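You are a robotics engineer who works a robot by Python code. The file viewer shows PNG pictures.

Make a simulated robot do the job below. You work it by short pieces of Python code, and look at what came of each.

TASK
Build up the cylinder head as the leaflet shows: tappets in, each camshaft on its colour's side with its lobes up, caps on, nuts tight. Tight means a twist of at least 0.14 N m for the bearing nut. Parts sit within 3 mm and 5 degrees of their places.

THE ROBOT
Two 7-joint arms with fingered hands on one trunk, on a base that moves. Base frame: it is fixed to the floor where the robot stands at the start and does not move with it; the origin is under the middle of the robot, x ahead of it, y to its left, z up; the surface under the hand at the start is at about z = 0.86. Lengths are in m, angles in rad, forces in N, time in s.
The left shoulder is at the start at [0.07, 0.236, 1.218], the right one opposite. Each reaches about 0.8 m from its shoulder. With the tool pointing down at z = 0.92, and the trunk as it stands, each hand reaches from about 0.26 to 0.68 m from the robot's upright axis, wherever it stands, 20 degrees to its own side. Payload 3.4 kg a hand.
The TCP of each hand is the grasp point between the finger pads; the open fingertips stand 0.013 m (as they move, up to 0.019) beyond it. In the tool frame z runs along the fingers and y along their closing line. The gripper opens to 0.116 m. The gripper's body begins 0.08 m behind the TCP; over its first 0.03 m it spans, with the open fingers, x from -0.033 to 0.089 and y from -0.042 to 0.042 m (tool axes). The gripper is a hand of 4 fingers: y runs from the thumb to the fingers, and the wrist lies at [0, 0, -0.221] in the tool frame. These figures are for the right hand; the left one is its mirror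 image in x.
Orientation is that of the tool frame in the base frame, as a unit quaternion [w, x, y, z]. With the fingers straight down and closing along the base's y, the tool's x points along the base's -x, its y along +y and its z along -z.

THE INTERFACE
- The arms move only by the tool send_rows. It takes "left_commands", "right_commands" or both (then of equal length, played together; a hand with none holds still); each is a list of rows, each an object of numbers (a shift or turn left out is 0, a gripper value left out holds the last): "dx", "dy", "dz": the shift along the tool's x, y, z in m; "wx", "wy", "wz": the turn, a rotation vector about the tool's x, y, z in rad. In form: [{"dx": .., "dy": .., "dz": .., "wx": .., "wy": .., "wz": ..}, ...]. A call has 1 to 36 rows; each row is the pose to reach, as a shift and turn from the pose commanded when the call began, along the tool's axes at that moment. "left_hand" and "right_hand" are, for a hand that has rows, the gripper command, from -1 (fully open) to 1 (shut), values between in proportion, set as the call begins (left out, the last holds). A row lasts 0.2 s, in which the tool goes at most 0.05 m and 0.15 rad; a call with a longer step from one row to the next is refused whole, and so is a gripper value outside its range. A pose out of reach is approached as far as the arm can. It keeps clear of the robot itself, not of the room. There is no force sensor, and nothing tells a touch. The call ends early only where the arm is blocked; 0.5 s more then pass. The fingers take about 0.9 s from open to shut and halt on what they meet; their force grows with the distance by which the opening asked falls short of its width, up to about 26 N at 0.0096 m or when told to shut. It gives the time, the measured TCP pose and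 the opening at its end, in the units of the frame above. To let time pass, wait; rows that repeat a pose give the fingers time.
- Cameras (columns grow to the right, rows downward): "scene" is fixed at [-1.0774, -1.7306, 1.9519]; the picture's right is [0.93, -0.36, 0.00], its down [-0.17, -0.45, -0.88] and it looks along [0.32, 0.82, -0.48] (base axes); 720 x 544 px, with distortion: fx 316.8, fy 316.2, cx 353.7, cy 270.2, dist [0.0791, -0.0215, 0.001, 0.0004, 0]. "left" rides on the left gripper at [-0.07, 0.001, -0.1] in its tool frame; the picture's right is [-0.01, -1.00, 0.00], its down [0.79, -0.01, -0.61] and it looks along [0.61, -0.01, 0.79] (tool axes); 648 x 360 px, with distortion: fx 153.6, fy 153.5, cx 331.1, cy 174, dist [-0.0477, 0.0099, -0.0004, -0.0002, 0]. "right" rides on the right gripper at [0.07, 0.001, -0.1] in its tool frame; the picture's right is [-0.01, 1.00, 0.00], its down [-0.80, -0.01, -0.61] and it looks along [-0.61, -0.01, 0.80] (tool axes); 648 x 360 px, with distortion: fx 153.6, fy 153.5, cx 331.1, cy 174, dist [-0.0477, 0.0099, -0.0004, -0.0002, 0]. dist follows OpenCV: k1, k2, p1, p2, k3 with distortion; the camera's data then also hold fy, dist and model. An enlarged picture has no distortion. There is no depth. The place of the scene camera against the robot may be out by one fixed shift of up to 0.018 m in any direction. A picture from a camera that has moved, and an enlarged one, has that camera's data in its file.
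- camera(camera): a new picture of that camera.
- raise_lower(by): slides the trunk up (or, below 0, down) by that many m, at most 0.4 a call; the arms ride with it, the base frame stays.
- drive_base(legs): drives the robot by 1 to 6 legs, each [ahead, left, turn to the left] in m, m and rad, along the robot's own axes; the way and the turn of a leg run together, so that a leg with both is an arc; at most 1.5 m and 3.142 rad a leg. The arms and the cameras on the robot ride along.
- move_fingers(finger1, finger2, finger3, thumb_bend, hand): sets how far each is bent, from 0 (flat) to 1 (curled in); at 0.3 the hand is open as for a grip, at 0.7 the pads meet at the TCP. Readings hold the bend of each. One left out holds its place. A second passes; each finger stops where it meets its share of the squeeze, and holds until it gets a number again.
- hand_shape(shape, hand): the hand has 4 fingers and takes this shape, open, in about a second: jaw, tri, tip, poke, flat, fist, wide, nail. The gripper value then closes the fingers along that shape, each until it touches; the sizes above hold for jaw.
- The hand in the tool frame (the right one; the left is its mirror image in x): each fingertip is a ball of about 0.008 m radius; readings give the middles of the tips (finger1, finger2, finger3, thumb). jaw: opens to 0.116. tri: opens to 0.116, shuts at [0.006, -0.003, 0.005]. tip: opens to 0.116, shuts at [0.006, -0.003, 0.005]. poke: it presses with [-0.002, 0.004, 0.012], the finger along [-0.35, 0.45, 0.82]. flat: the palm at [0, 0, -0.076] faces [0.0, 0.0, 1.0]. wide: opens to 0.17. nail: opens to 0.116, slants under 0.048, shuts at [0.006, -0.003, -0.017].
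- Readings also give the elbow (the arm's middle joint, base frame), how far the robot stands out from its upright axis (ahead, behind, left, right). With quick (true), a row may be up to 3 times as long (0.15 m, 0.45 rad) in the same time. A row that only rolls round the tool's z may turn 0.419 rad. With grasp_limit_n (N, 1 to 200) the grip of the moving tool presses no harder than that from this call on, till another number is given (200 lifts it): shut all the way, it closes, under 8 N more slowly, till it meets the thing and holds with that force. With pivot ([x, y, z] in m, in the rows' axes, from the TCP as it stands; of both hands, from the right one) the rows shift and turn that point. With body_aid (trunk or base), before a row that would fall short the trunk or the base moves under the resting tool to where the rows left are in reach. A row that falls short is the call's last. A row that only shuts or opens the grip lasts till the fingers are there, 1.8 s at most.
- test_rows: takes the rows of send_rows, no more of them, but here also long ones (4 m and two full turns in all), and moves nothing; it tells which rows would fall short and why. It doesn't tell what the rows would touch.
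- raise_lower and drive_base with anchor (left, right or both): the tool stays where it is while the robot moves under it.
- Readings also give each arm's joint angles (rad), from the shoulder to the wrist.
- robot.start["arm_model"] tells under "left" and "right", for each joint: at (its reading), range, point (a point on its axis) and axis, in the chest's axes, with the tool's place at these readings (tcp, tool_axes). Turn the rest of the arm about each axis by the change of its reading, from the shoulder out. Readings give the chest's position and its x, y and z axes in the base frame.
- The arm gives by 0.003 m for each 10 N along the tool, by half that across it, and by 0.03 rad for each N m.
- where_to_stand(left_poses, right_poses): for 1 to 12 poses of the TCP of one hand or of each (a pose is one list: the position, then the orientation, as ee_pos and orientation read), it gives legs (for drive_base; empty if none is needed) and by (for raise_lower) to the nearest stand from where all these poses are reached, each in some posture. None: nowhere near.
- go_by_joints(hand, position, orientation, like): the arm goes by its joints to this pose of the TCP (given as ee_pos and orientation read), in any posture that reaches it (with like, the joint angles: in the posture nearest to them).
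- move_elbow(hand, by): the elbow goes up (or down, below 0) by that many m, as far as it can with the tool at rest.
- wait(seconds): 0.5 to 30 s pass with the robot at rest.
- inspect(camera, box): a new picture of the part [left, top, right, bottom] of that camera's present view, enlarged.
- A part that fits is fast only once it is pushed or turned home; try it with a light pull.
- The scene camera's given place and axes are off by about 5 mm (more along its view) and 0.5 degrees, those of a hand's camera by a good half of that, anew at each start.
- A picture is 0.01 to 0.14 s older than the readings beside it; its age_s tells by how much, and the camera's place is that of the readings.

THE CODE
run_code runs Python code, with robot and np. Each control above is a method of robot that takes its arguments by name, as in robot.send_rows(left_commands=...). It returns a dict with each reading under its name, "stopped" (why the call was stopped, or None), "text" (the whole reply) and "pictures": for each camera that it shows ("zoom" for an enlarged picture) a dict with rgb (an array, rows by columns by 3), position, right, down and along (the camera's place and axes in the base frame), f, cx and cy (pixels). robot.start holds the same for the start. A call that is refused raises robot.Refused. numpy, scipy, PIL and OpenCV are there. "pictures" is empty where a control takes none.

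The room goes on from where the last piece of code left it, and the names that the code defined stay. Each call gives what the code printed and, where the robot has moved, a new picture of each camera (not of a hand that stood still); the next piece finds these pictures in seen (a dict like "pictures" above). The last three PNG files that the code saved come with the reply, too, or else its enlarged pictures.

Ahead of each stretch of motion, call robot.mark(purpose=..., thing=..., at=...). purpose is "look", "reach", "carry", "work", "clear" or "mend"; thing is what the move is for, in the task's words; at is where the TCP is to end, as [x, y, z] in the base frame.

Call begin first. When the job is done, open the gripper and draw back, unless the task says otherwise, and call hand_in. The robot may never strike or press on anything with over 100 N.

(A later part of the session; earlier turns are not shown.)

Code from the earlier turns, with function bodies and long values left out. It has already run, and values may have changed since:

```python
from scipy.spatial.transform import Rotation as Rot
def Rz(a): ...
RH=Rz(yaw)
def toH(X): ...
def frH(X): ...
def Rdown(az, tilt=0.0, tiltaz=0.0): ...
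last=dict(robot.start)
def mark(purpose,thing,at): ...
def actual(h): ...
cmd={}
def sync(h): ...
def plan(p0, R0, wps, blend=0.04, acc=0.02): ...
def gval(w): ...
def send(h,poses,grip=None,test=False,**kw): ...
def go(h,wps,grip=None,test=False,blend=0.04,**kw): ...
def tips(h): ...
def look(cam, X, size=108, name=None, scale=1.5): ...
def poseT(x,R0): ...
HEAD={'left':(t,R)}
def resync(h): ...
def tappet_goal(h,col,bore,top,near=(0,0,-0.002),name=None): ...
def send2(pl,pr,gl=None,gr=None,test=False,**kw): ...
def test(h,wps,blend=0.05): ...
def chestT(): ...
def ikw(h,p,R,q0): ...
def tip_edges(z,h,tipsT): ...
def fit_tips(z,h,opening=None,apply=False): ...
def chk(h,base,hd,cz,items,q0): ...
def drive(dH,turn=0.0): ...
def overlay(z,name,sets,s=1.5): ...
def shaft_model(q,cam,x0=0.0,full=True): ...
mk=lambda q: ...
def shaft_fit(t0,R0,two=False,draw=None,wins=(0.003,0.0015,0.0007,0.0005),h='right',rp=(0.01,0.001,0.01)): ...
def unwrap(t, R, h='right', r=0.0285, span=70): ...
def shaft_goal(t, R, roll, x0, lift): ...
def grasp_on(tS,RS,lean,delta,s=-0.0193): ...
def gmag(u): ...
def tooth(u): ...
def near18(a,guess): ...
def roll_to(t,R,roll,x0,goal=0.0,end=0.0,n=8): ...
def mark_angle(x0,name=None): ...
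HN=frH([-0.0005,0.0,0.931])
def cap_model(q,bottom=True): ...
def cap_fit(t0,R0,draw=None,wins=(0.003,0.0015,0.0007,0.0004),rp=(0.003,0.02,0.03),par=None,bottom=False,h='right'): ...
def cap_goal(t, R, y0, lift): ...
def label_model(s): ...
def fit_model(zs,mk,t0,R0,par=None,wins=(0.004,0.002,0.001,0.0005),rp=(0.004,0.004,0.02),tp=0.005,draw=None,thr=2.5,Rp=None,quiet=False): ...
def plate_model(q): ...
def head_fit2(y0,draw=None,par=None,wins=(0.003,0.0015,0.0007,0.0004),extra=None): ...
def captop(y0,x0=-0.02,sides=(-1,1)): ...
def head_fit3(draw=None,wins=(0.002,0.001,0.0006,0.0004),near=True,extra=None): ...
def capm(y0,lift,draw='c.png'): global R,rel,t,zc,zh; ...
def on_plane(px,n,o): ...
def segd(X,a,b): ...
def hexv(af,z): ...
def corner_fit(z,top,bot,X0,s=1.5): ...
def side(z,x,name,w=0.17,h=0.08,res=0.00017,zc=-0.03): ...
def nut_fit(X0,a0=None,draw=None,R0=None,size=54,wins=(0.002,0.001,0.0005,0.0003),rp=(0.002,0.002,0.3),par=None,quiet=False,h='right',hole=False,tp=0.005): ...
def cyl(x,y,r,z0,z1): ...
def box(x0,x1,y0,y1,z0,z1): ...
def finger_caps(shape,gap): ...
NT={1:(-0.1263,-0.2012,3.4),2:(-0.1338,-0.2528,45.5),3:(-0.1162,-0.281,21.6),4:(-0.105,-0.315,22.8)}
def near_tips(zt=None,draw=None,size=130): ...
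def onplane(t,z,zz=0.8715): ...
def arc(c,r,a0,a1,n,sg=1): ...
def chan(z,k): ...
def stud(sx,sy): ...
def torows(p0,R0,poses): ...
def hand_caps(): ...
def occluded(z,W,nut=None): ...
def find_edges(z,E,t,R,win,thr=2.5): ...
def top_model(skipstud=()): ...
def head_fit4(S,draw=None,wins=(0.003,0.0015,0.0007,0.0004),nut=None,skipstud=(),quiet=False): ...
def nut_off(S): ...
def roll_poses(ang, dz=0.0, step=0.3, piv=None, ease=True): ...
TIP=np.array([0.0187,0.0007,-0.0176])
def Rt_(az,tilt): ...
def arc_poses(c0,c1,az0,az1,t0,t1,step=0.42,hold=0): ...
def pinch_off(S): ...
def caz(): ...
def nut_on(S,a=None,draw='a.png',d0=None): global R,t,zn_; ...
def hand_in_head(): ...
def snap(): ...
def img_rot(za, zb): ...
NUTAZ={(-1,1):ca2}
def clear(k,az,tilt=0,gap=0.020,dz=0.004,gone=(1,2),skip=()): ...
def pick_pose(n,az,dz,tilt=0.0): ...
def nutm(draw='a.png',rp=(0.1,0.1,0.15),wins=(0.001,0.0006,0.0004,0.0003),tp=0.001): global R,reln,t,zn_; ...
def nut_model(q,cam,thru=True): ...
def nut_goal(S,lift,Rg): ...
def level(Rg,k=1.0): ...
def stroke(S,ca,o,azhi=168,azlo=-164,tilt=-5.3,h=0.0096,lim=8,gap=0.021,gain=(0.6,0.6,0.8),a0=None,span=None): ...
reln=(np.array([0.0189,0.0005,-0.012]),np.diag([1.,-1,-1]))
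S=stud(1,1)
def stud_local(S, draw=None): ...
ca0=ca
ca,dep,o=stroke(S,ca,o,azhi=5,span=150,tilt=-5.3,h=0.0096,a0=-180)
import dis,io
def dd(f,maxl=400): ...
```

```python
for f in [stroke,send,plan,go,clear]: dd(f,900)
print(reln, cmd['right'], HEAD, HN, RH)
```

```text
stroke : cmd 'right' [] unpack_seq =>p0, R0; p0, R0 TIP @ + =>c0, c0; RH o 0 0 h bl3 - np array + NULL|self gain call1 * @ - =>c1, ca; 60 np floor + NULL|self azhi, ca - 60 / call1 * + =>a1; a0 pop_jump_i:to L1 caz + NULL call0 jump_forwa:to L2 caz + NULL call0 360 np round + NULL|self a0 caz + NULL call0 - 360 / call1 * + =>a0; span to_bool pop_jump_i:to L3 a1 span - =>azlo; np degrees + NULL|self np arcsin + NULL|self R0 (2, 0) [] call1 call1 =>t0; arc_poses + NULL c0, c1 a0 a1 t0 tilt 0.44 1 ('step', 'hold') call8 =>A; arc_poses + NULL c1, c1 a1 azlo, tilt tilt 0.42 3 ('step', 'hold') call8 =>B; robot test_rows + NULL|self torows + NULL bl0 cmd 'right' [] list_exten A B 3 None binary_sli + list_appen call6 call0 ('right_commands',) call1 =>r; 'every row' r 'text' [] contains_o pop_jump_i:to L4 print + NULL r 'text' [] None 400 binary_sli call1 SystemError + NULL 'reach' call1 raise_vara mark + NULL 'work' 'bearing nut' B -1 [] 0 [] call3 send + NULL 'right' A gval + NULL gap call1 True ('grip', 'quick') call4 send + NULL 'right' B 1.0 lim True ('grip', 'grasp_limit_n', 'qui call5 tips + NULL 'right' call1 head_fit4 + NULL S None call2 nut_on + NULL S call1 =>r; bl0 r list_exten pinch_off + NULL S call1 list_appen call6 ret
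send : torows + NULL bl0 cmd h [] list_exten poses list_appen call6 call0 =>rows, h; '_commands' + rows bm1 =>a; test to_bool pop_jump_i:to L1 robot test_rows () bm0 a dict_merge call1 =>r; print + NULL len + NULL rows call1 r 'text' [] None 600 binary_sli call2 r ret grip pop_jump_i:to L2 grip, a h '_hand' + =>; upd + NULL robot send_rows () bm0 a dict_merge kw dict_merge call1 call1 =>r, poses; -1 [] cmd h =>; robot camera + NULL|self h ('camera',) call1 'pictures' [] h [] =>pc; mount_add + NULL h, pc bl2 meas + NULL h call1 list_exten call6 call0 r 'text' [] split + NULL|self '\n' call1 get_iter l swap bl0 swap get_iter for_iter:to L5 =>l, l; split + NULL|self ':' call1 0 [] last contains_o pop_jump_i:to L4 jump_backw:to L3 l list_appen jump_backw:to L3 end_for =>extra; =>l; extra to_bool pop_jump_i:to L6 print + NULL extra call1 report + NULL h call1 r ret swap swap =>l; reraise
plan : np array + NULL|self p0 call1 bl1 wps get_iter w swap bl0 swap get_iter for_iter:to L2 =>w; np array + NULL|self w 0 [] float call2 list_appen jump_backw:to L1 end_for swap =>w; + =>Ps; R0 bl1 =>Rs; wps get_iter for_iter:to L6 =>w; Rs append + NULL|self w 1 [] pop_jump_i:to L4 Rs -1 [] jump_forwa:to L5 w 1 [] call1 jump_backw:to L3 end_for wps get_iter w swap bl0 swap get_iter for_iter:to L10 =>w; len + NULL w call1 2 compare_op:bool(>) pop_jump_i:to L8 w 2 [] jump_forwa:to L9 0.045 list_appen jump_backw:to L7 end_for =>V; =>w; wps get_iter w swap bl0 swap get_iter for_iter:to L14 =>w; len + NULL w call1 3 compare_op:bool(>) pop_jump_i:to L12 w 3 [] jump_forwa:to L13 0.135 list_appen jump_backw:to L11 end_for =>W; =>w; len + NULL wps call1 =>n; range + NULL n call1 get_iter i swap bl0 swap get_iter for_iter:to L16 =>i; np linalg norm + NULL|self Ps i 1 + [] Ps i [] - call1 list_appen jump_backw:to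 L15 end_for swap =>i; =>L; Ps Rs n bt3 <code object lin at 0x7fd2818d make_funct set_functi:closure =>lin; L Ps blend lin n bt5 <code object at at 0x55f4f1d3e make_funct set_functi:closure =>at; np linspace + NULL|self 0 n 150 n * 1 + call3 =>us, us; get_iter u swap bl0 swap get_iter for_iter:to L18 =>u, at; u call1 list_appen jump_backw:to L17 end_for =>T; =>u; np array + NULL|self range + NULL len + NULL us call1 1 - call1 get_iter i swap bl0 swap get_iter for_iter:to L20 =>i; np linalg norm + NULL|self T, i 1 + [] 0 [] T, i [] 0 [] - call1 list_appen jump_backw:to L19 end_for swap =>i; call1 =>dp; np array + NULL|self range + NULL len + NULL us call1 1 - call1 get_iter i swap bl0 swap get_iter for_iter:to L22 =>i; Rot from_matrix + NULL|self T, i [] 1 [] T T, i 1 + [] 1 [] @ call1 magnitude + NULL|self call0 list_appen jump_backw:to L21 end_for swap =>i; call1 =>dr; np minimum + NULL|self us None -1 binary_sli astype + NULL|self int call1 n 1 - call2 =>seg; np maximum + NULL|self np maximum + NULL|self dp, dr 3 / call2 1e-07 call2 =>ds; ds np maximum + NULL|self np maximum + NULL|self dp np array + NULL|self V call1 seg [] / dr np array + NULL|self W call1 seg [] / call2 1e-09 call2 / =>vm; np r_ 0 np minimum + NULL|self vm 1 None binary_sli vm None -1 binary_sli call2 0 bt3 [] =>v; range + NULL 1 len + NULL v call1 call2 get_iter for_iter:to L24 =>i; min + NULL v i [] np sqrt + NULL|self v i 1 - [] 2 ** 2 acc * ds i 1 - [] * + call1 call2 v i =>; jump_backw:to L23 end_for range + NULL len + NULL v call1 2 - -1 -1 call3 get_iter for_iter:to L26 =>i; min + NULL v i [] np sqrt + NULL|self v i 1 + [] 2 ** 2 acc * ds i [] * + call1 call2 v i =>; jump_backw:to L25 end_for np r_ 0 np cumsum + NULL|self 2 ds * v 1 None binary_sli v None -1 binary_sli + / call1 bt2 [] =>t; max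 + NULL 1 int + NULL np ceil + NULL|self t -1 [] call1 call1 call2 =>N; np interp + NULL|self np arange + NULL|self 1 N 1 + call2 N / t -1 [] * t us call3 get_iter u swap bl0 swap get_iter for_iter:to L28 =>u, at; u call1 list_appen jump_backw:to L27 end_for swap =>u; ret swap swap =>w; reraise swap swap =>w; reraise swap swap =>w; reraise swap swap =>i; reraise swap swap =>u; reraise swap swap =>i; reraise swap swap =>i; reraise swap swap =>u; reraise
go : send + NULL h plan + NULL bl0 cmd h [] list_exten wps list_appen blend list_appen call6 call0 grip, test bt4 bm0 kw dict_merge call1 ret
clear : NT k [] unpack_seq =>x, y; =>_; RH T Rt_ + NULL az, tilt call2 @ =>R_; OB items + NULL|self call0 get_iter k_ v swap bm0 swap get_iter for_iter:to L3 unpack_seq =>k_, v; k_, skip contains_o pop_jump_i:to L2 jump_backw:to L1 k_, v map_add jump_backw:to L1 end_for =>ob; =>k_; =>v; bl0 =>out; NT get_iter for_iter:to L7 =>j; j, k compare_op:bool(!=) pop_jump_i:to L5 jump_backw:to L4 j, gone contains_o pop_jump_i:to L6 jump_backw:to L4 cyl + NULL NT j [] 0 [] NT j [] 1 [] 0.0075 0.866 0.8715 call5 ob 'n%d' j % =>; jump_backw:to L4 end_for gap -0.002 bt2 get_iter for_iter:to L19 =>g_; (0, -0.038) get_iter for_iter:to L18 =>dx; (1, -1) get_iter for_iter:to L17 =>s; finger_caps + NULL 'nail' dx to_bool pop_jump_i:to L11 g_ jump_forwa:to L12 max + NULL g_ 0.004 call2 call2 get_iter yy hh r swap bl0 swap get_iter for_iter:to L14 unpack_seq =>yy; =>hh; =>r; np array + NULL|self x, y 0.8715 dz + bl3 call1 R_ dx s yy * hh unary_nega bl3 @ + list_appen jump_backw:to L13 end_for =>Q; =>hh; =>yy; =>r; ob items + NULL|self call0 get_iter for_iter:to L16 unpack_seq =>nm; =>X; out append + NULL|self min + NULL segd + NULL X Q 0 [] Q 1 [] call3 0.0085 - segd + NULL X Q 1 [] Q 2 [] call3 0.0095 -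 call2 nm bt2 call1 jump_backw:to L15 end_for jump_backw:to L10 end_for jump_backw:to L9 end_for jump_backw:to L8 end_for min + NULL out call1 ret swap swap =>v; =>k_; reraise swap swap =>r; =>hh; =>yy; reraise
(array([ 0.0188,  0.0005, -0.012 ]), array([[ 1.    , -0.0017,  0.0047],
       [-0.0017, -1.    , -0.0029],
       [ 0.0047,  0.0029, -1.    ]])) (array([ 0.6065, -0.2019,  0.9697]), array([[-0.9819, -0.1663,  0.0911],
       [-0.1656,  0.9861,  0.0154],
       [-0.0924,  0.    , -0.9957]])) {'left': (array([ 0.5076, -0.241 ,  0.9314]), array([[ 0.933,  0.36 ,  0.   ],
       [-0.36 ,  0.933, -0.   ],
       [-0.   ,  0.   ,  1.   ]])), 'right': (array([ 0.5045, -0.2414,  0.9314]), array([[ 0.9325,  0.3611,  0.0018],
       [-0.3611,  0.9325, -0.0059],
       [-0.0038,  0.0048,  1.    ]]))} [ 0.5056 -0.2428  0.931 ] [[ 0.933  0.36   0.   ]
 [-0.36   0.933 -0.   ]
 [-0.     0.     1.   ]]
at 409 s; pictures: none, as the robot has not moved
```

```python
NUTAZ[(1,1)]=20.0
for az in (-38.4,10,21.6,28,81.6):
    print(az,[(tl,round(clear(3,az,tl,0.019,0.0045,gone=(1,2,4))[0]*1000,1),clear(3,az,tl,0.019,0.0045,gone=(1,2,4))[1]) for tl in (0,-5,-10,-15,-20,-25)])
print(caz(), last['right_joint angles'], toH(cmd['right'][0]))
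dd(frH); dd(toH); dd(nut_fit,120)
```

```text
-38.4 [(0, np.float64(-5.8), 'peg2'), (-5, np.float64(-4.0), 'peg2'), (-10, np.float64(-3.6), 'peg2'), (-15, np.float64(-1.7), 'peg2'), (-20, np.float64(-1.3), 'peg4'), (-25, np.float64(-1.6), 'peg4')]
10 [(0, np.float64(-3.7), 'peg4'), (-5, np.float64(-2.2), 'peg4'), (-10, np.float64(-0.3), 'peg4'), (-15, np.float64(1.1), 'peg3'), (-20, np.float64(2.0), 'peg3'), (-25, np.float64(3.5), 'peg3')]
21.6 [(0, np.float64(-8.0), 'peg4'), (-5, np.float64(-8.0), 'peg4'), (-10, np.float64(-5.3), 'peg4'), (-15, np.float64(-2.8), 'peg4'), (-20, np.float64(-0.1), 'peg4'), (-25, np.float64(2.7), 'peg4')]
28 [(0, np.float64(-7.8), 'peg4'), (-5, np.float64(-8.4), 'peg4'), (-10, np.float64(-7.5), 'peg4'), (-15, np.float64(-4.5), 'peg4'), (-20, np.float64(-1.3), 'peg4'), (-25, np.float64(2.0), 'peg4')]
81.6 [(0, np.float64(-8.0), 'peg3'), (-5, np.float64(-8.2), 'peg4'), (-10, np.float64(-8.0), 'peg3'), (-15, np.float64(-8.2), 'peg3'), (-20, np.float64(-8.2), 'peg3'), (-25, np.float64(-8.4), 'peg3')]
-149.32676392519676 [1.438, 0.368, -1.391, 1.171, -1.787, 1.569, 2.183] [0.0789 0.0745 0.9697]
frH : np array + NULL|self X call1 RH T @ Hc + ret
toH : np array + NULL|self X call1 Hc - RH @ ret
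nut_fit : look + NULL h, X0 size call3 =>z; C + NULL z call1 'position' [] =>cam; None =>best; a0 pop_jump_i:to L1 R0 pop_jump_i:to L2 a0 bl1 jump_forwa:to L3 bl0 (0, 20, 40) list_exten get_iter extended_a for_iter:to L14 =>a; R0 pop_jump_i:to L5 RH Rz + NULL np radians + NULL|self a call1 call1 @ jump_forwa:to L6 R0 =>Rr; np array + NULL|self X0 call1 Rr =>R_; =>t_; wins None 2 binary_sli wins 2 None binary_sli bt2 get_iter for_iter:to L8 =>w; R_ T cam t_ - @ =>cl; fit_model + NULL z bl1 cl bt1 <code object <lambda> at 0x7fd make_funct set_functi:closure t_ R_ par w rp Rr True 4 tp ('wins', 'rp', 'Rp', 'quiet',  call11 unpack_seq =>t_; =>R_; =>q; jump_backw:to L7 end_for nut_model + NULL bm0 NP dict_updat q dict_updat R_ T cam t_ - @ call2 =>E; find_edges + NULL z E t_ R_ 0.0004 4 call6 =>e; np vstack + NULL|self E get_iter k swap
at 409 s; pictures: none, as the robot has not moved
```

```python
for az in (12,14,16,18,20):
    print(az,[(tl,round(float(clear(3,az,tl,0.019,0.0045,gone=(1,2,4))[0])*1000,1)) for tl in (-18,-20,-22,-24,-26)])
resync('right')
n=frH([NT[3][0],NT[3][1],0.8715]); AZ=16; TL=-23
p0,R0=cmd['right']
pg,Rg=pick_pose(n,AZ,0.021,TL)
a0=caz()
wps=[(p0+[0,0,0.03],R0,0.02),
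     (frH([0.02,-0.06,1.03]),Rt_(a0+80,-10),0.045,0.14),
     (frH([-0.09,-0.24,1.0]),Rt_(AZ-15,TL),0.045,0.14),
     (pg+RH@[0.012,0.01,0.05],Rg),(pg,Rg,0.02)]
P=plan(p0,R0,wps,0.03)
print(len(P)); send('right',P[:36],test=True)
```

```text
12 [(-18, 1.8), (-20, 2.2), (-22, 2.7), (-24, 3.3), (-26, 4.0)]
14 [(-18, 1.6), (-20, 2.5), (-22, 3.0), (-24, 3.6), (-26, 4.2)]
16 [(-18, 0.8), (-20, 1.8), (-22, 2.8), (-24, 3.8), (-26, 4.5)]
18 [(-18, 0.1), (-20, 1.1), (-22, 2.1), (-24, 3.1), (-26, 4.2)]
20 [(-18, -0.6), (-20, 0.4), (-22, 1.4), (-24, 2.5), (-26, 3.6)]
27
27 every row is in reach
right fingertips at the last pose, as now bent (base frame): [[0.294, -0.469, 0.889], [0.26, -0.459, 0.904], [0.261, -0.447, 0.904], [0.296, -0.448, 0.889]]
at 409 s; pictures: scene
```

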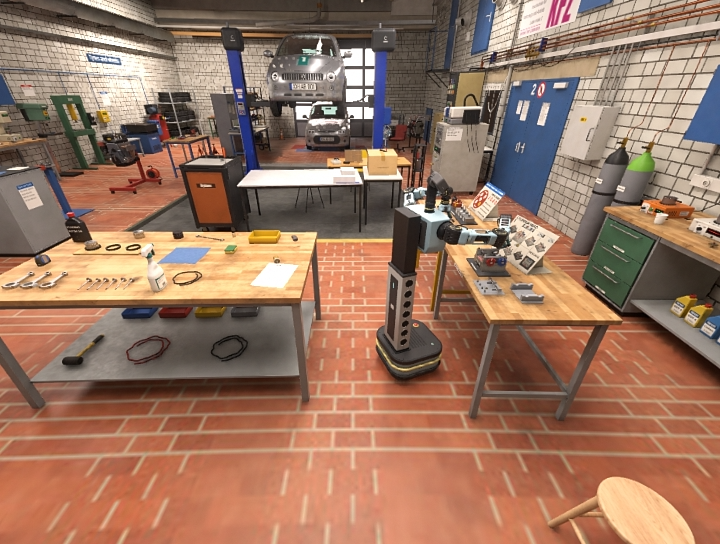

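```python
mark('clear','bearing nut',p0+[0,0,0.03])
P=plan(p0,R0,wps,0.03)
P=[(p0,R0),(p0,R0)]+P
mark('reach','bearing nut',pg)
send('right',P,grip=gval(0.019),grasp_limit_n=5)
tips('right')
t,R,zn_=nut_fit(n,21.6,'a.png')
n_=onplane(t,zn_); print(toH(n_), (n_-n)*1000)
pos,Rt=actual('right'); print('tip rel nut',RH.T@(pos+Rt@TIP-n_)*1000)
```

```text
right t 416.3 H [-0.1449 -0.2823  0.8792] err mm [-5.3  4.6 -4.4] mrad [ 12.2  -0.6 -10.6] open 0.0192 q [0.977, 1.597, -1.414, 2.166, -1.55, 1.506, -0.913]
[[ 18.4  18.3 -17.3]
 [-18.3  17.3 -17.1]
 [-19.  -17.2 -19. ]
 [ 18.5 -18.1 -17. ]] [0.68, 0.69, 0.69, 0.48] 0.0192
nut inl 113 / 150 H [-114.21 -281.09  872.55] corner az 21.4 axis [-0.01 -0.02] {}
[-0.1153 -0.2815  0.8715] [ 0.7159 -0.7733  0.    ]
tip rel nut [-6.2121  4.7543 16.6493]
at 416 s; pictures: scene, right, a.png
```

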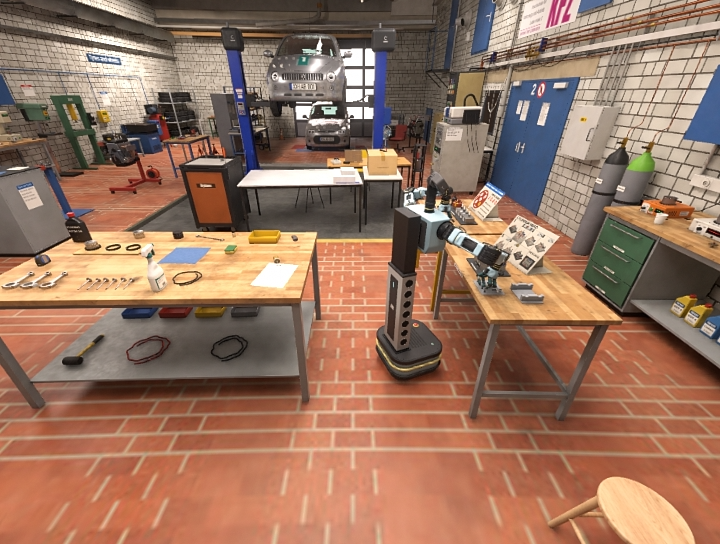

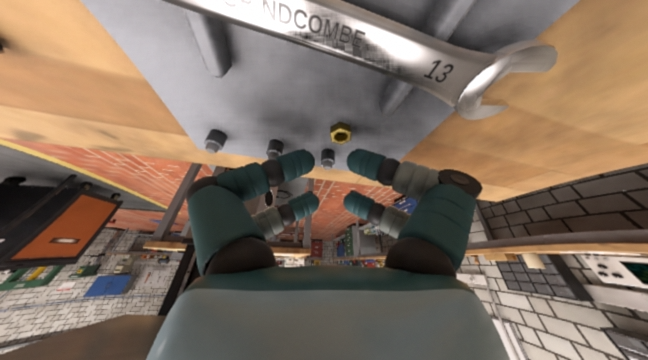

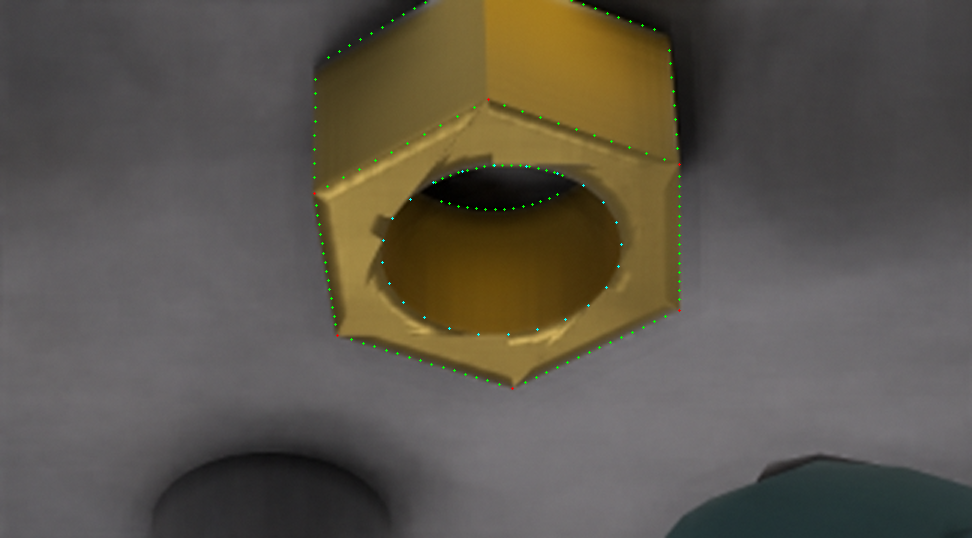

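```python
SPV=[]
def spanview(tag):
    pc=robot.camera(camera='right')['pictures']['right']
    out={'full':pc}
    for nm,X in (('open',[-0.062,-0.334,0.878]),('mid',[-0.062,-0.258,0.878]),('ring',[-0.062,-0.177,0.886])):
        try: out[nm]=look('right',frH(X),108,'%s_%s.png'%(tag,nm))
        except Exception as e: print(nm,e)
    SPV.append(out)
spanview('s0')
print(actual('right')[0]-cmd['right'][0])
```

```text
[-0.0033  0.0063 -0.0044]
at 416 s; pictures: s0_open.png, s0_mid.png, s0_ring.png
```

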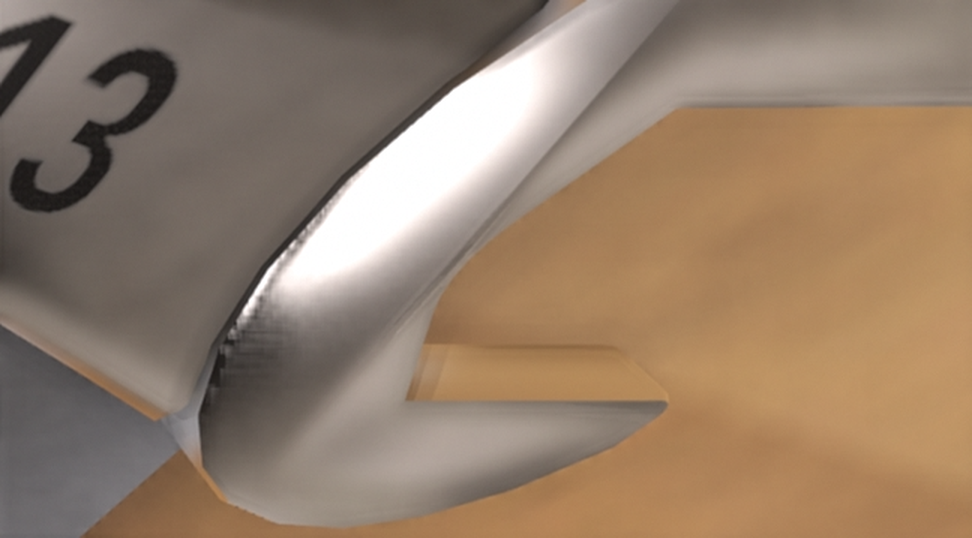

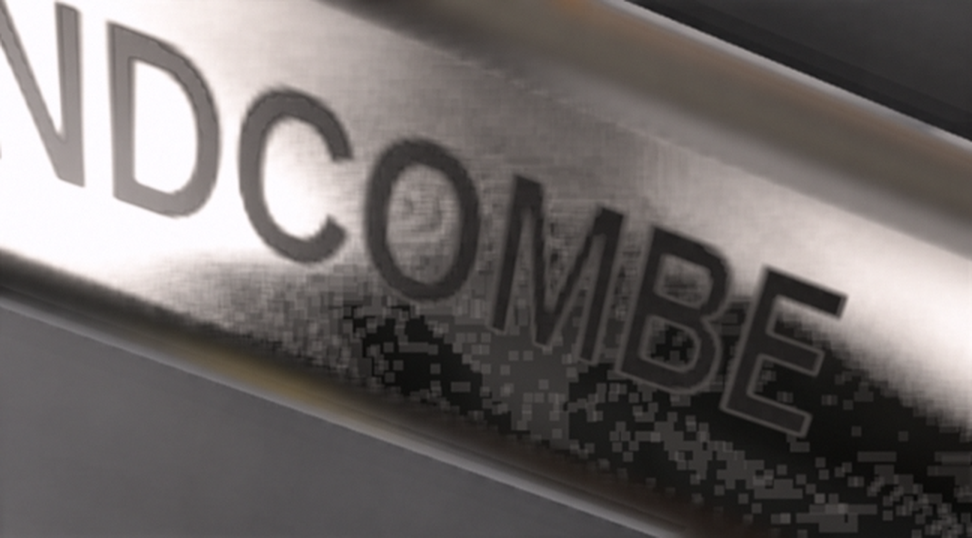

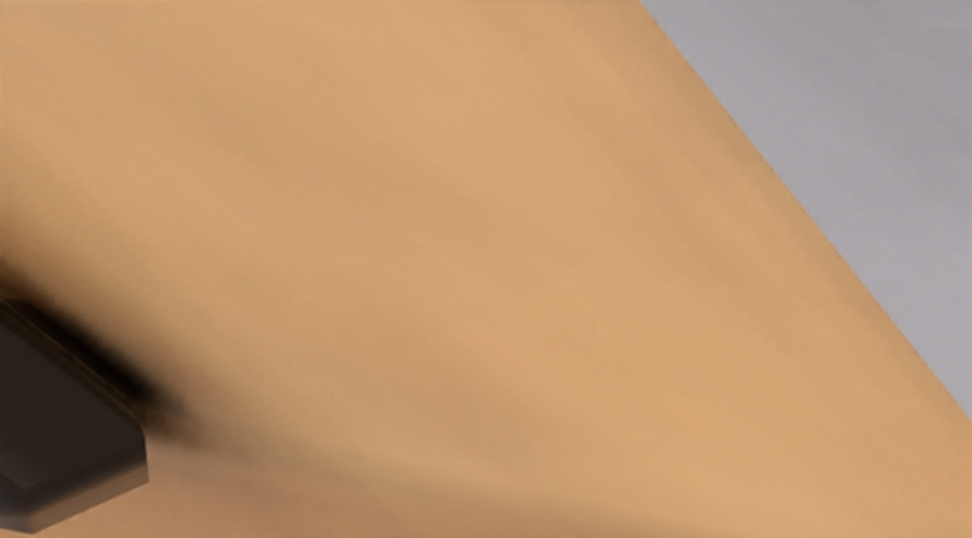

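```python
sync('right')
n=n_.copy()
pg,Rg=pick_pose(n+0.001*Rdown(AZ)[:,0],AZ,0.0135,TL)
mark('reach','bearing nut',pg)
go('right',[(pg,Rg,0.005)])
t,R,zn_=nut_fit(n,21.6,'a.png')
n_=onplane(t,zn_); print(toH(n_), (n_-n)*1000)
pos,Rt=actual('right'); print('tip rel nut',RH.T@(pos+Rt@TIP-n_)*1000, 'by fit',RH.T@(pos+Rt@TIP-t)*1000)
```

```text
right t 417.2 H [-0.1372 -0.2879  0.875 ] err mm [ 0.4 -0.7 -1.1] mrad [ 2.6  0.6 -1.8] open 0.0192 q [0.976, 1.583, -1.412, 2.135, -1.557, 1.517, -0.937]
nut inl 114 / 160 H [-113.7  -281.57  870.82] corner az 21.2 axis [-0.05 -0.03] {}
[-0.1129 -0.2814  0.8715] [ 2.2099 -0.738   0.    ]
tip rel nut [-0.9486 -0.634  12.4395] by fit [-0.1775 -0.4214 13.1189]
at 417 s; pictures: scene, right, a.png
```

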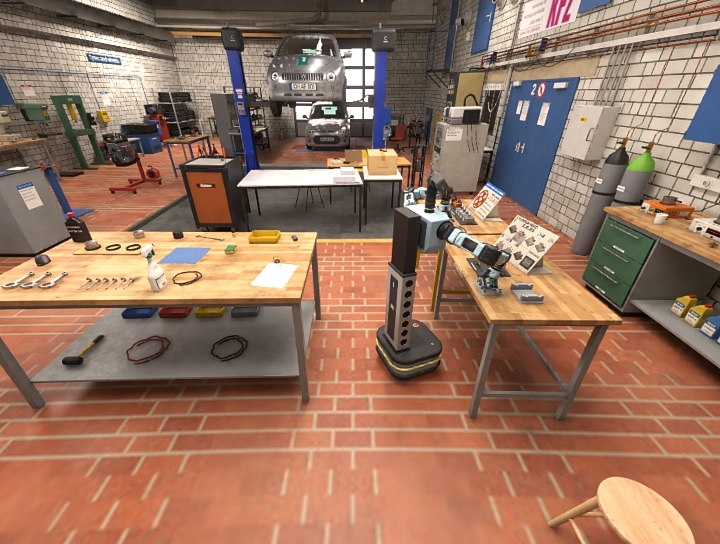

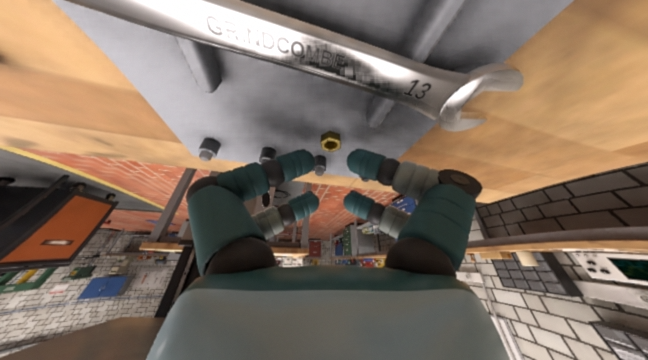

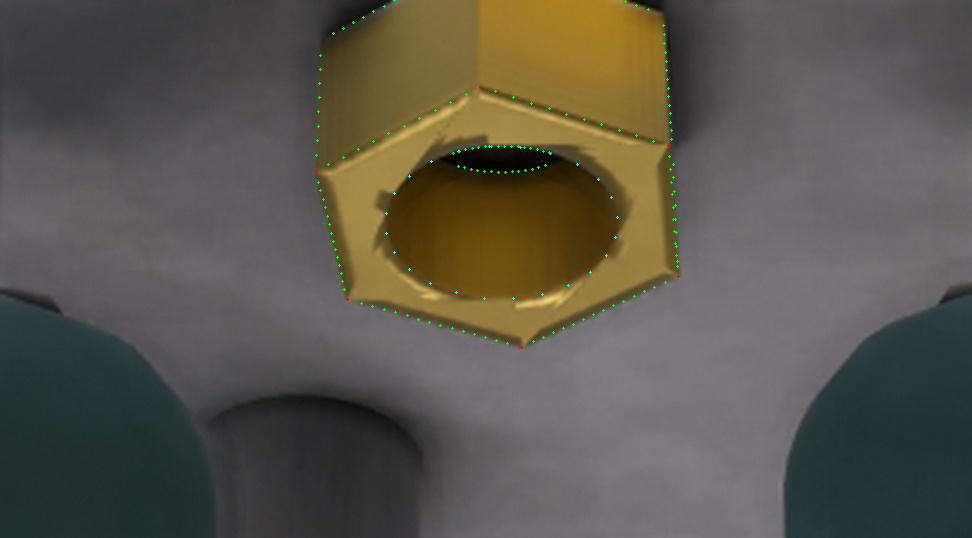

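```python
p0,R0=cmd['right']
pg=p0+RH@np.array([0.0014,0.0007,-0.0082])
mark('reach','bearing nut',pg)
send('right',[(p0+(pg-p0)*np.array([u2,u2,u]),R0) for u,u2 in ((0.3,0.6),(0.65,1),(0.9,1),(1,1))])
t,R,zn_=nut_fit(n_,21.6,'a.png')
n_=onplane(t,zn_); print(toH(n_))
pos,Rt=actual('right'); print('tip rel nut',RH.T@(pos+Rt@TIP-n_)*1000, 'by fit',RH.T@(pos+Rt@TIP-t)*1000)
tips('right')
```

```text
right t 418.5 H [-0.1368 -0.2857  0.8677] err mm [-0.5  0.7 -0.2] mrad [ 2.2 -0.1 -0.7] open 0.0192 q [0.962, 1.566, -1.421, 2.115, -1.571, 1.499, -0.937]
nut inl 106 / 130 H [-114.68 -279.9   871.96] corner az 21.5 axis [-0.06 -0.01] {}
[-0.1153 -0.2801  0.8715]
tip rel nut [1.8851 0.2645 5.0963] by fit [1.2763 0.0948 4.6344]
[[ 18.4  18.3 -17.3]
 [-18.3  17.3 -17.1]
 [-19.  -17.2 -19. ]
 [ 18.5 -18.1 -17. ]] [0.68, 0.69, 0.69, 0.48] 0.0192
at 419 s; pictures: scene, right, a.png
```

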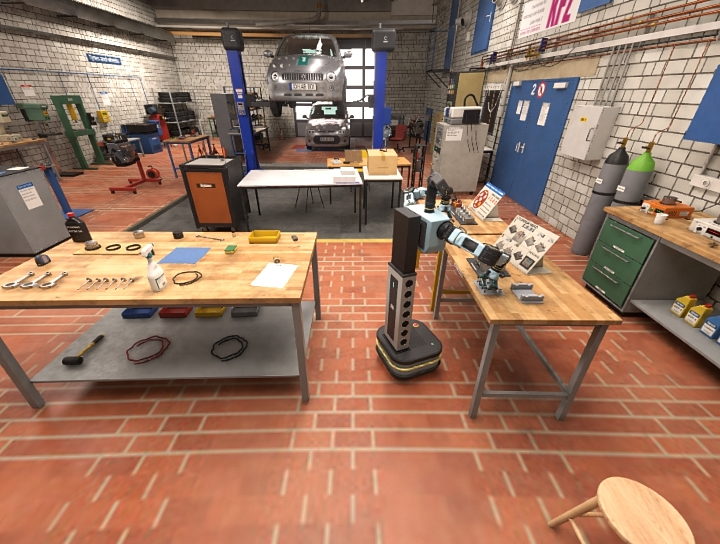

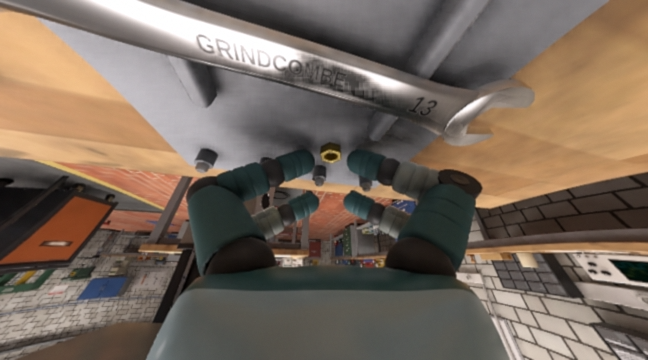

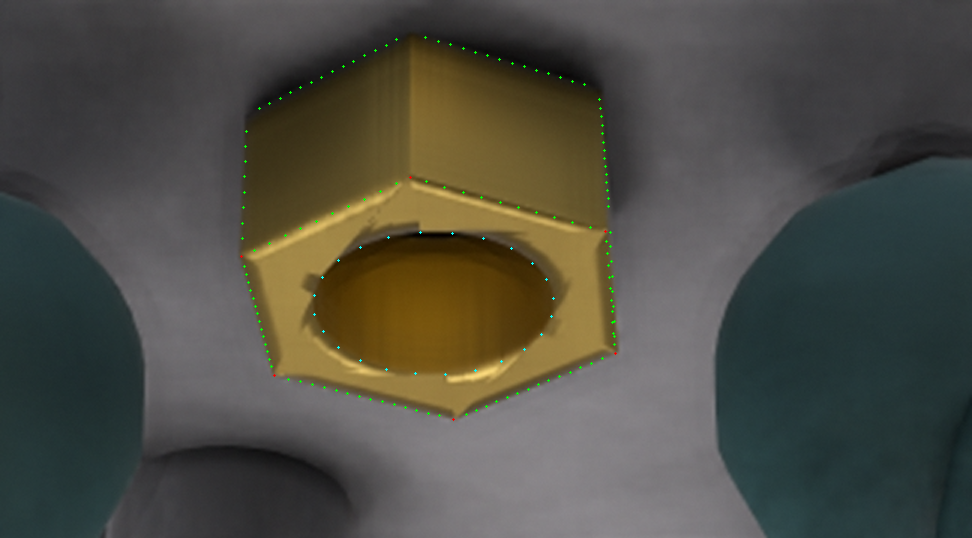

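```python
S=stud(-1,-1)
pos,Rt=actual('right')
Rn=RH@Rz(np.radians(AZ))
reln=(Rt.T@(t-pos),Rt.T@Rn)
p0,R0=cmd['right']
# test carry first
Rg=Rt_(AZ,TL)
HEAD['right']=(HN.copy(),RH.copy())
pg,Rg=nut_goal(S,0.012,Rg)
p1=p0+RH@[0.004,0,0.043]
wp=[(frH([-0.115,-0.22,0.995]),Rg,0.04),(pg+[0,0,0.02],Rg,0.04),(pg,Rg,0.012)]
PP=plan(p1,R0,wp,0.04,0.008)
r=robot.test_rows(right_commands=torows(p0,R0,PP)); print(len(PP),r['text'][:200])
assert 'every row' in r['text']
mark('reach','bearing nut',p0)
send('right',[(p0,R0)],grip=1.0,grasp_limit_n=5)
tips('right')
zs=np.cumsum([1.2,2,2.6,3.2,3.8,4.5,5.5,7,7,4,2.2])/1000
mark('carry','bearing nut',pg)
send('right',[(p0+RH@[0.004*z/0.043,0,z],R0) for z in zs])
nutm('a.png')
print(last['right_opening'])
```

```text
13 every row is in reach
right fingertips at the last pose, as now bent (base frame): [[0.424, -0.295, 1.009], [0.39, -0.29, 1.024], [0.393, -0.257, 1.025], [0.427, -0.259, 1.009]]
right t 419.8 H [-0.1362 -0.2869  0.8692] err mm [ 0.1 -0.4  1.3] mrad [ 1.7 -2.4 -0.7] open 0.0018 q [0.963, 1.567, -1.419, 2.117, -1.571, 1.501, -0.937]
[[ 19.3  10.  -17.6]
 [-19.2   6.7 -18.2]
 [-18.8  -6.8 -17.6]
 [ 18.4  -9.1 -18.4]] [0.74, 0.76, 0.76, 0.51] 0.0018
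right t 422.2 H [-0.1335 -0.2869  0.9116] err mm [-1.3 -0.4  0.7] mrad [-5.8  7.3 -1.1] open 0.0009 q [1.016, 1.606, -1.344, 2.157, -1.494, 1.616, -0.93]
nut inl 22 / 120 H [-110.8  -281.76  916.16] corner az 19.3 axis [ 2.86 -0.06] {}
nut in tool [ 19.53   1.31 -13.42]
0.0009
at 422 s; pictures: scene, right, a.png
```

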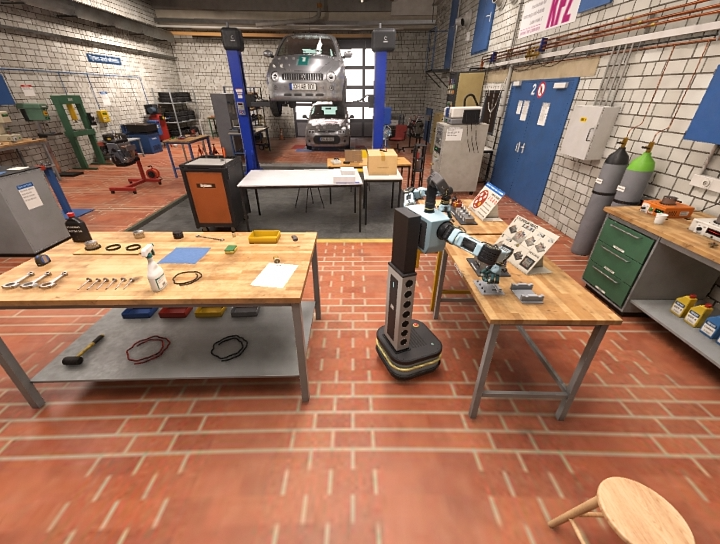

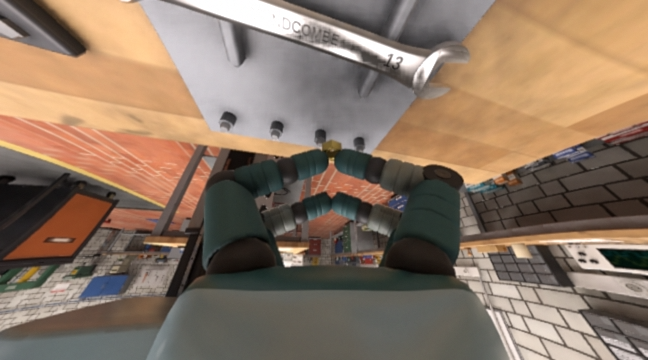

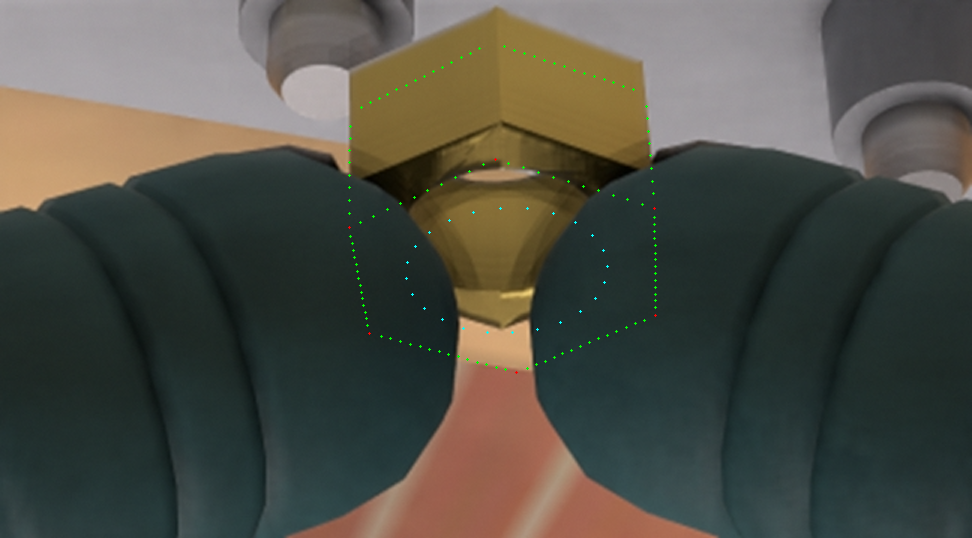

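```python
pos,Rt=actual('right')
reln=(np.array([0.01953+0.0015,0.0010,-0.01342+0.0011]),Rt_(AZ,TL).T@Rn)
nutm('a.png')
nutm('a.png')
```

```text
nut inl 79 / 150 H [-111.2  -281.67  913.93] corner az 16.2 axis [ 3.8  -0.16] {}
nut in tool [ 20.09   1.11 -11.24]
nut inl 78 / 150 H [-111.5  -281.71  913.67] corner az 16.1 axis [ 3.63 -0.38] {}
nut in tool [ 19.92   1.06 -10.88]
at 422 s; pictures: a.png
```

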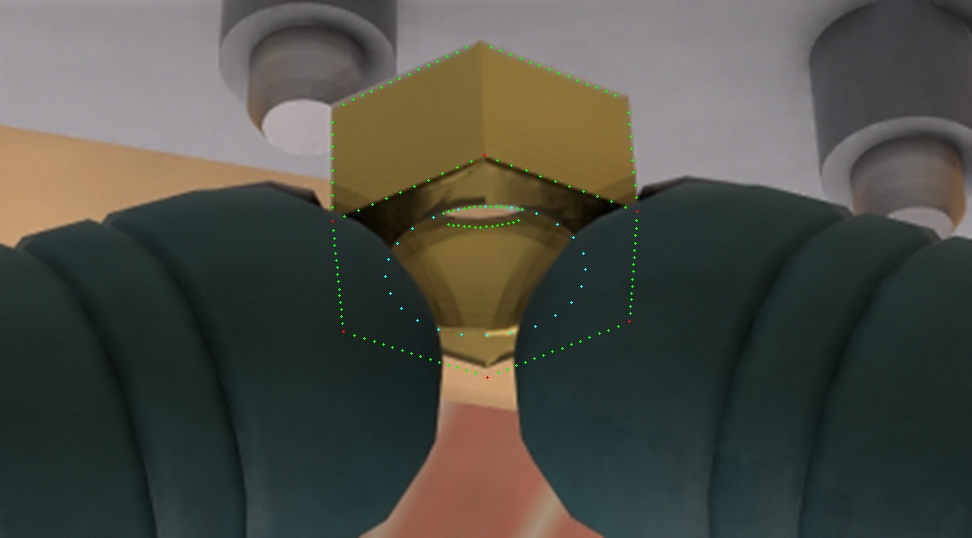

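```python
pos,Rt=actual('right')
base=reln[0].copy()
for dt in (-4,-1):
    Rg0=Rt.T@Rot.from_rotvec(Rdown(AZ)[:,1]*np.radians(-dt)).as_matrix()@Rn
    reln=(base.copy(),Rg0)
    nutm('a%d.png'%dt,rp=(0.02,0.02,0.15))
```

```text
nut inl 49 / 120 H [-111.42 -281.63  913.79] corner az 16.0 axis [-1.21 -0.93] {}
nut in tool [ 19.96   1.01 -11.03]
nut inl 52 / 120 H [-112.   -281.79  913.23] corner az 16.3 axis [0.4  0.05] {}
nut in tool [ 19.63   1.   -10.27]
at 422 s; pictures: a-4.png, a-1.png
```

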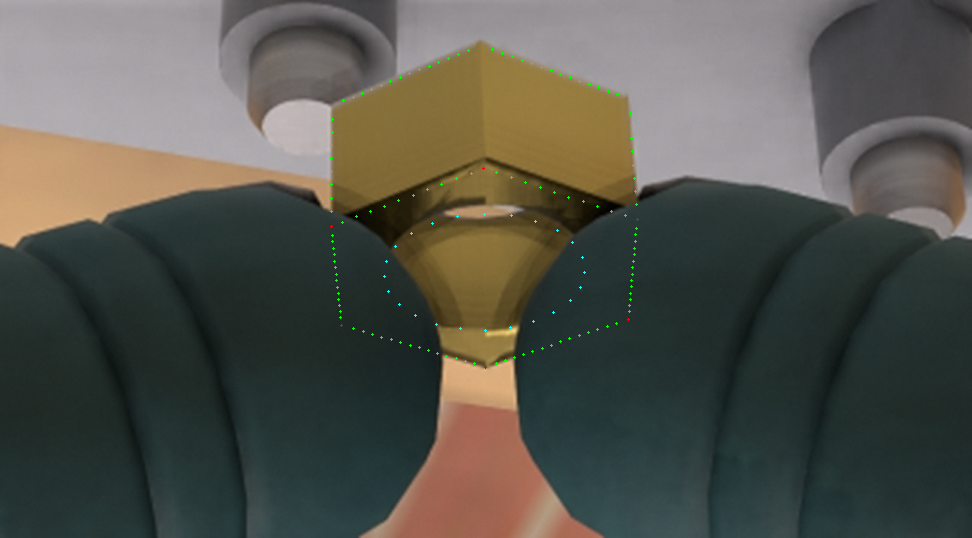

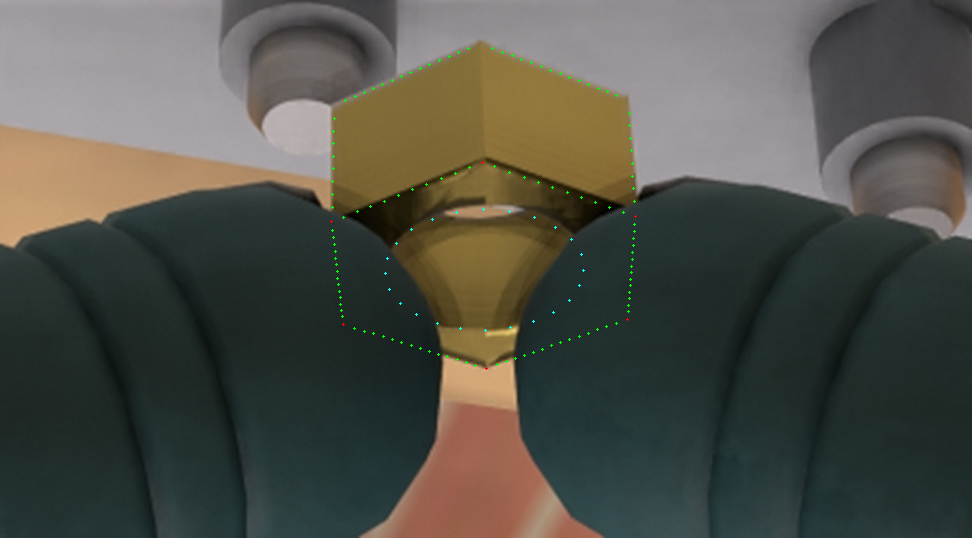

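```python
reln=(np.array([0.0198,0.00104,-0.0107]),Rt.T@Rot.from_rotvec(Rdown(AZ)[:,1]*np.radians(-1.5)).as_matrix()@Rn)
p0,R0=cmd['right']
HEAD['right']=(HN.copy(),RH.copy())
pg,Rg=nut_goal(S,0.012,Rt_(AZ,TL))
wp=[(frH([-0.115,-0.22,0.995]),Rg,0.04),(pg+[0,0,0.02],Rg,0.04),(pg,Rg,0.012)]
mark('carry','bearing nut',pg)
send('right',plan(p0,R0,wp,0.04,0.008))
nutm('a.png',rp=(0.05,0.05,0.15))
head_fit4(S,'b.png',nut=reln[0])
b=nut_off(S)
```

```text
right t 425.3 H [-0.0878 -0.067   1.0032] err mm [-1.6  0.2 -0.5] mrad [-3.7  3.4 -0.2] open 0.0002 q [1.499, 0.843, -1.482, 1.815, -1.251, 1.808, -0.459]
nut inl 45 / 120 H [ -65.41  -61.28 1005.16] corner az 17.1 axis [-0.47  4.34] {}
nut in tool [ 20.48   0.73 -10.94]
fit n 258 inl 177 med 0.117 H [ -0.69   0.68 931.65] rot [-0.11 -0.13 -0.12] {}
nut underside off stud tip mm (H) [-0.38 -0.72 10.74] (tool) [-4.78  0.59 -9.64] tilt deg [-0.4  4.2]
at 425 s; pictures: scene, right, a.png, b.png
```

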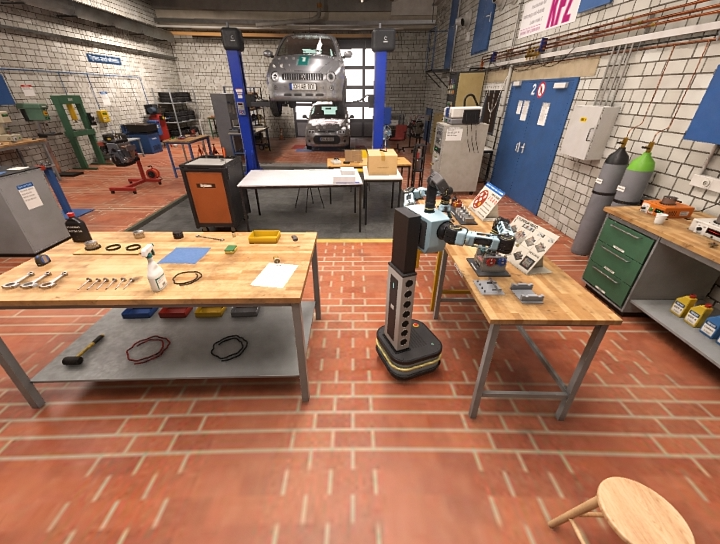

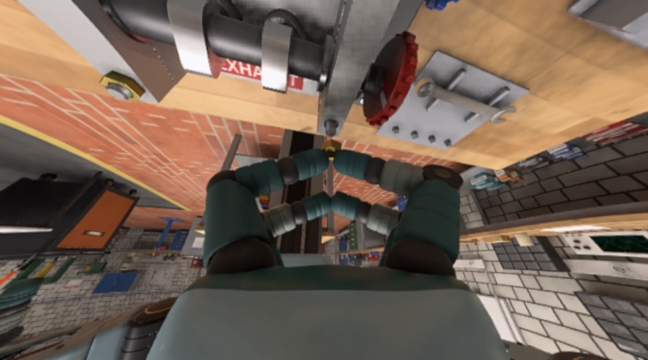

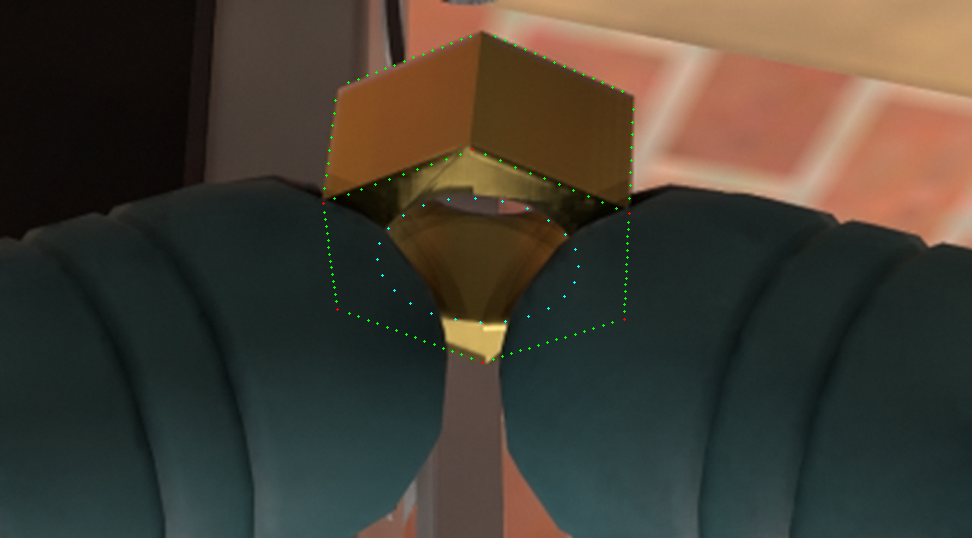

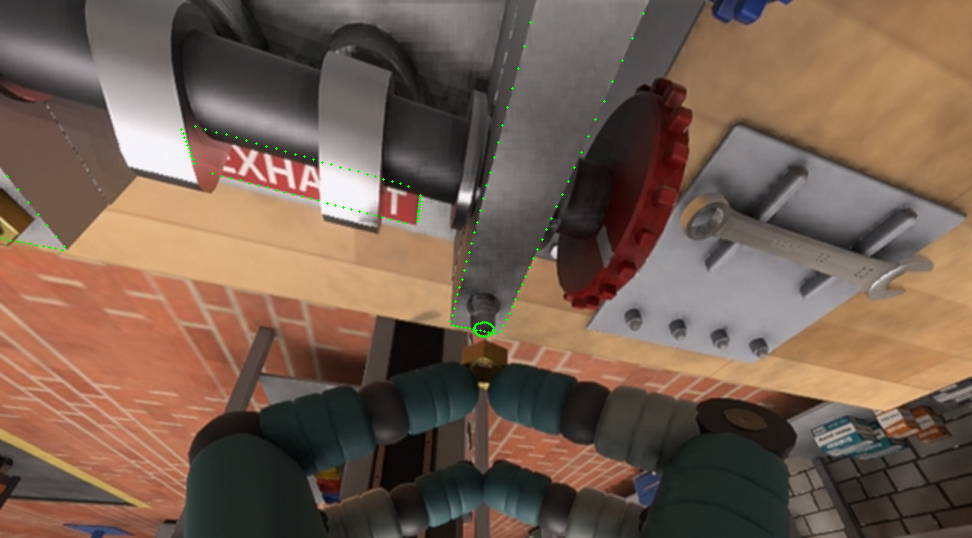

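```python
p0,R0=cmd['right']
d=RH@np.array([-b[0],-b[1],0.0012-b[2]])
mark('carry','bearing nut',p0+d)
send('right',[(p0+d*np.array([u2,u2,u]),R0) for u,u2 in ((0.35,0.7),(0.75,1),(1,1))])
nutm('a.png',rp=(0.08,0.08,0.15))
head_fit4(S,'b.png',nut=reln[0])
b=nut_off(S)
look('right',HEAD['right'][0]+HEAD['right'][1]@S,64,'c.png');
```

```text
right t 426.4 H [-0.0875 -0.0653  0.9939] err mm [-1.6  1.1 -0.2] mrad [-3.   2.8  1.8] open 0.0004 q [1.482, 0.841, -1.491, 1.813, -1.269, 1.791, -0.466]
nut inl 65 / 130 H [-65.25 -59.66 995.7 ] corner az 18.2 axis [0.92 5.23] {}
nut in tool [ 20.35   0.75 -10.69]
fit n 187 inl 139 med 0.08 H [ -0.26   1.24 931.73] rot [-0.14 -0.03  0.09] {}
nut underside off stud tip mm (H) [-1.16  0.46  1.08] (tool) [-1.33 -0.76 -0.61] tilt deg [1.  5.1]
at 426 s; pictures: scene, right, a.png, b.png, c.png
```

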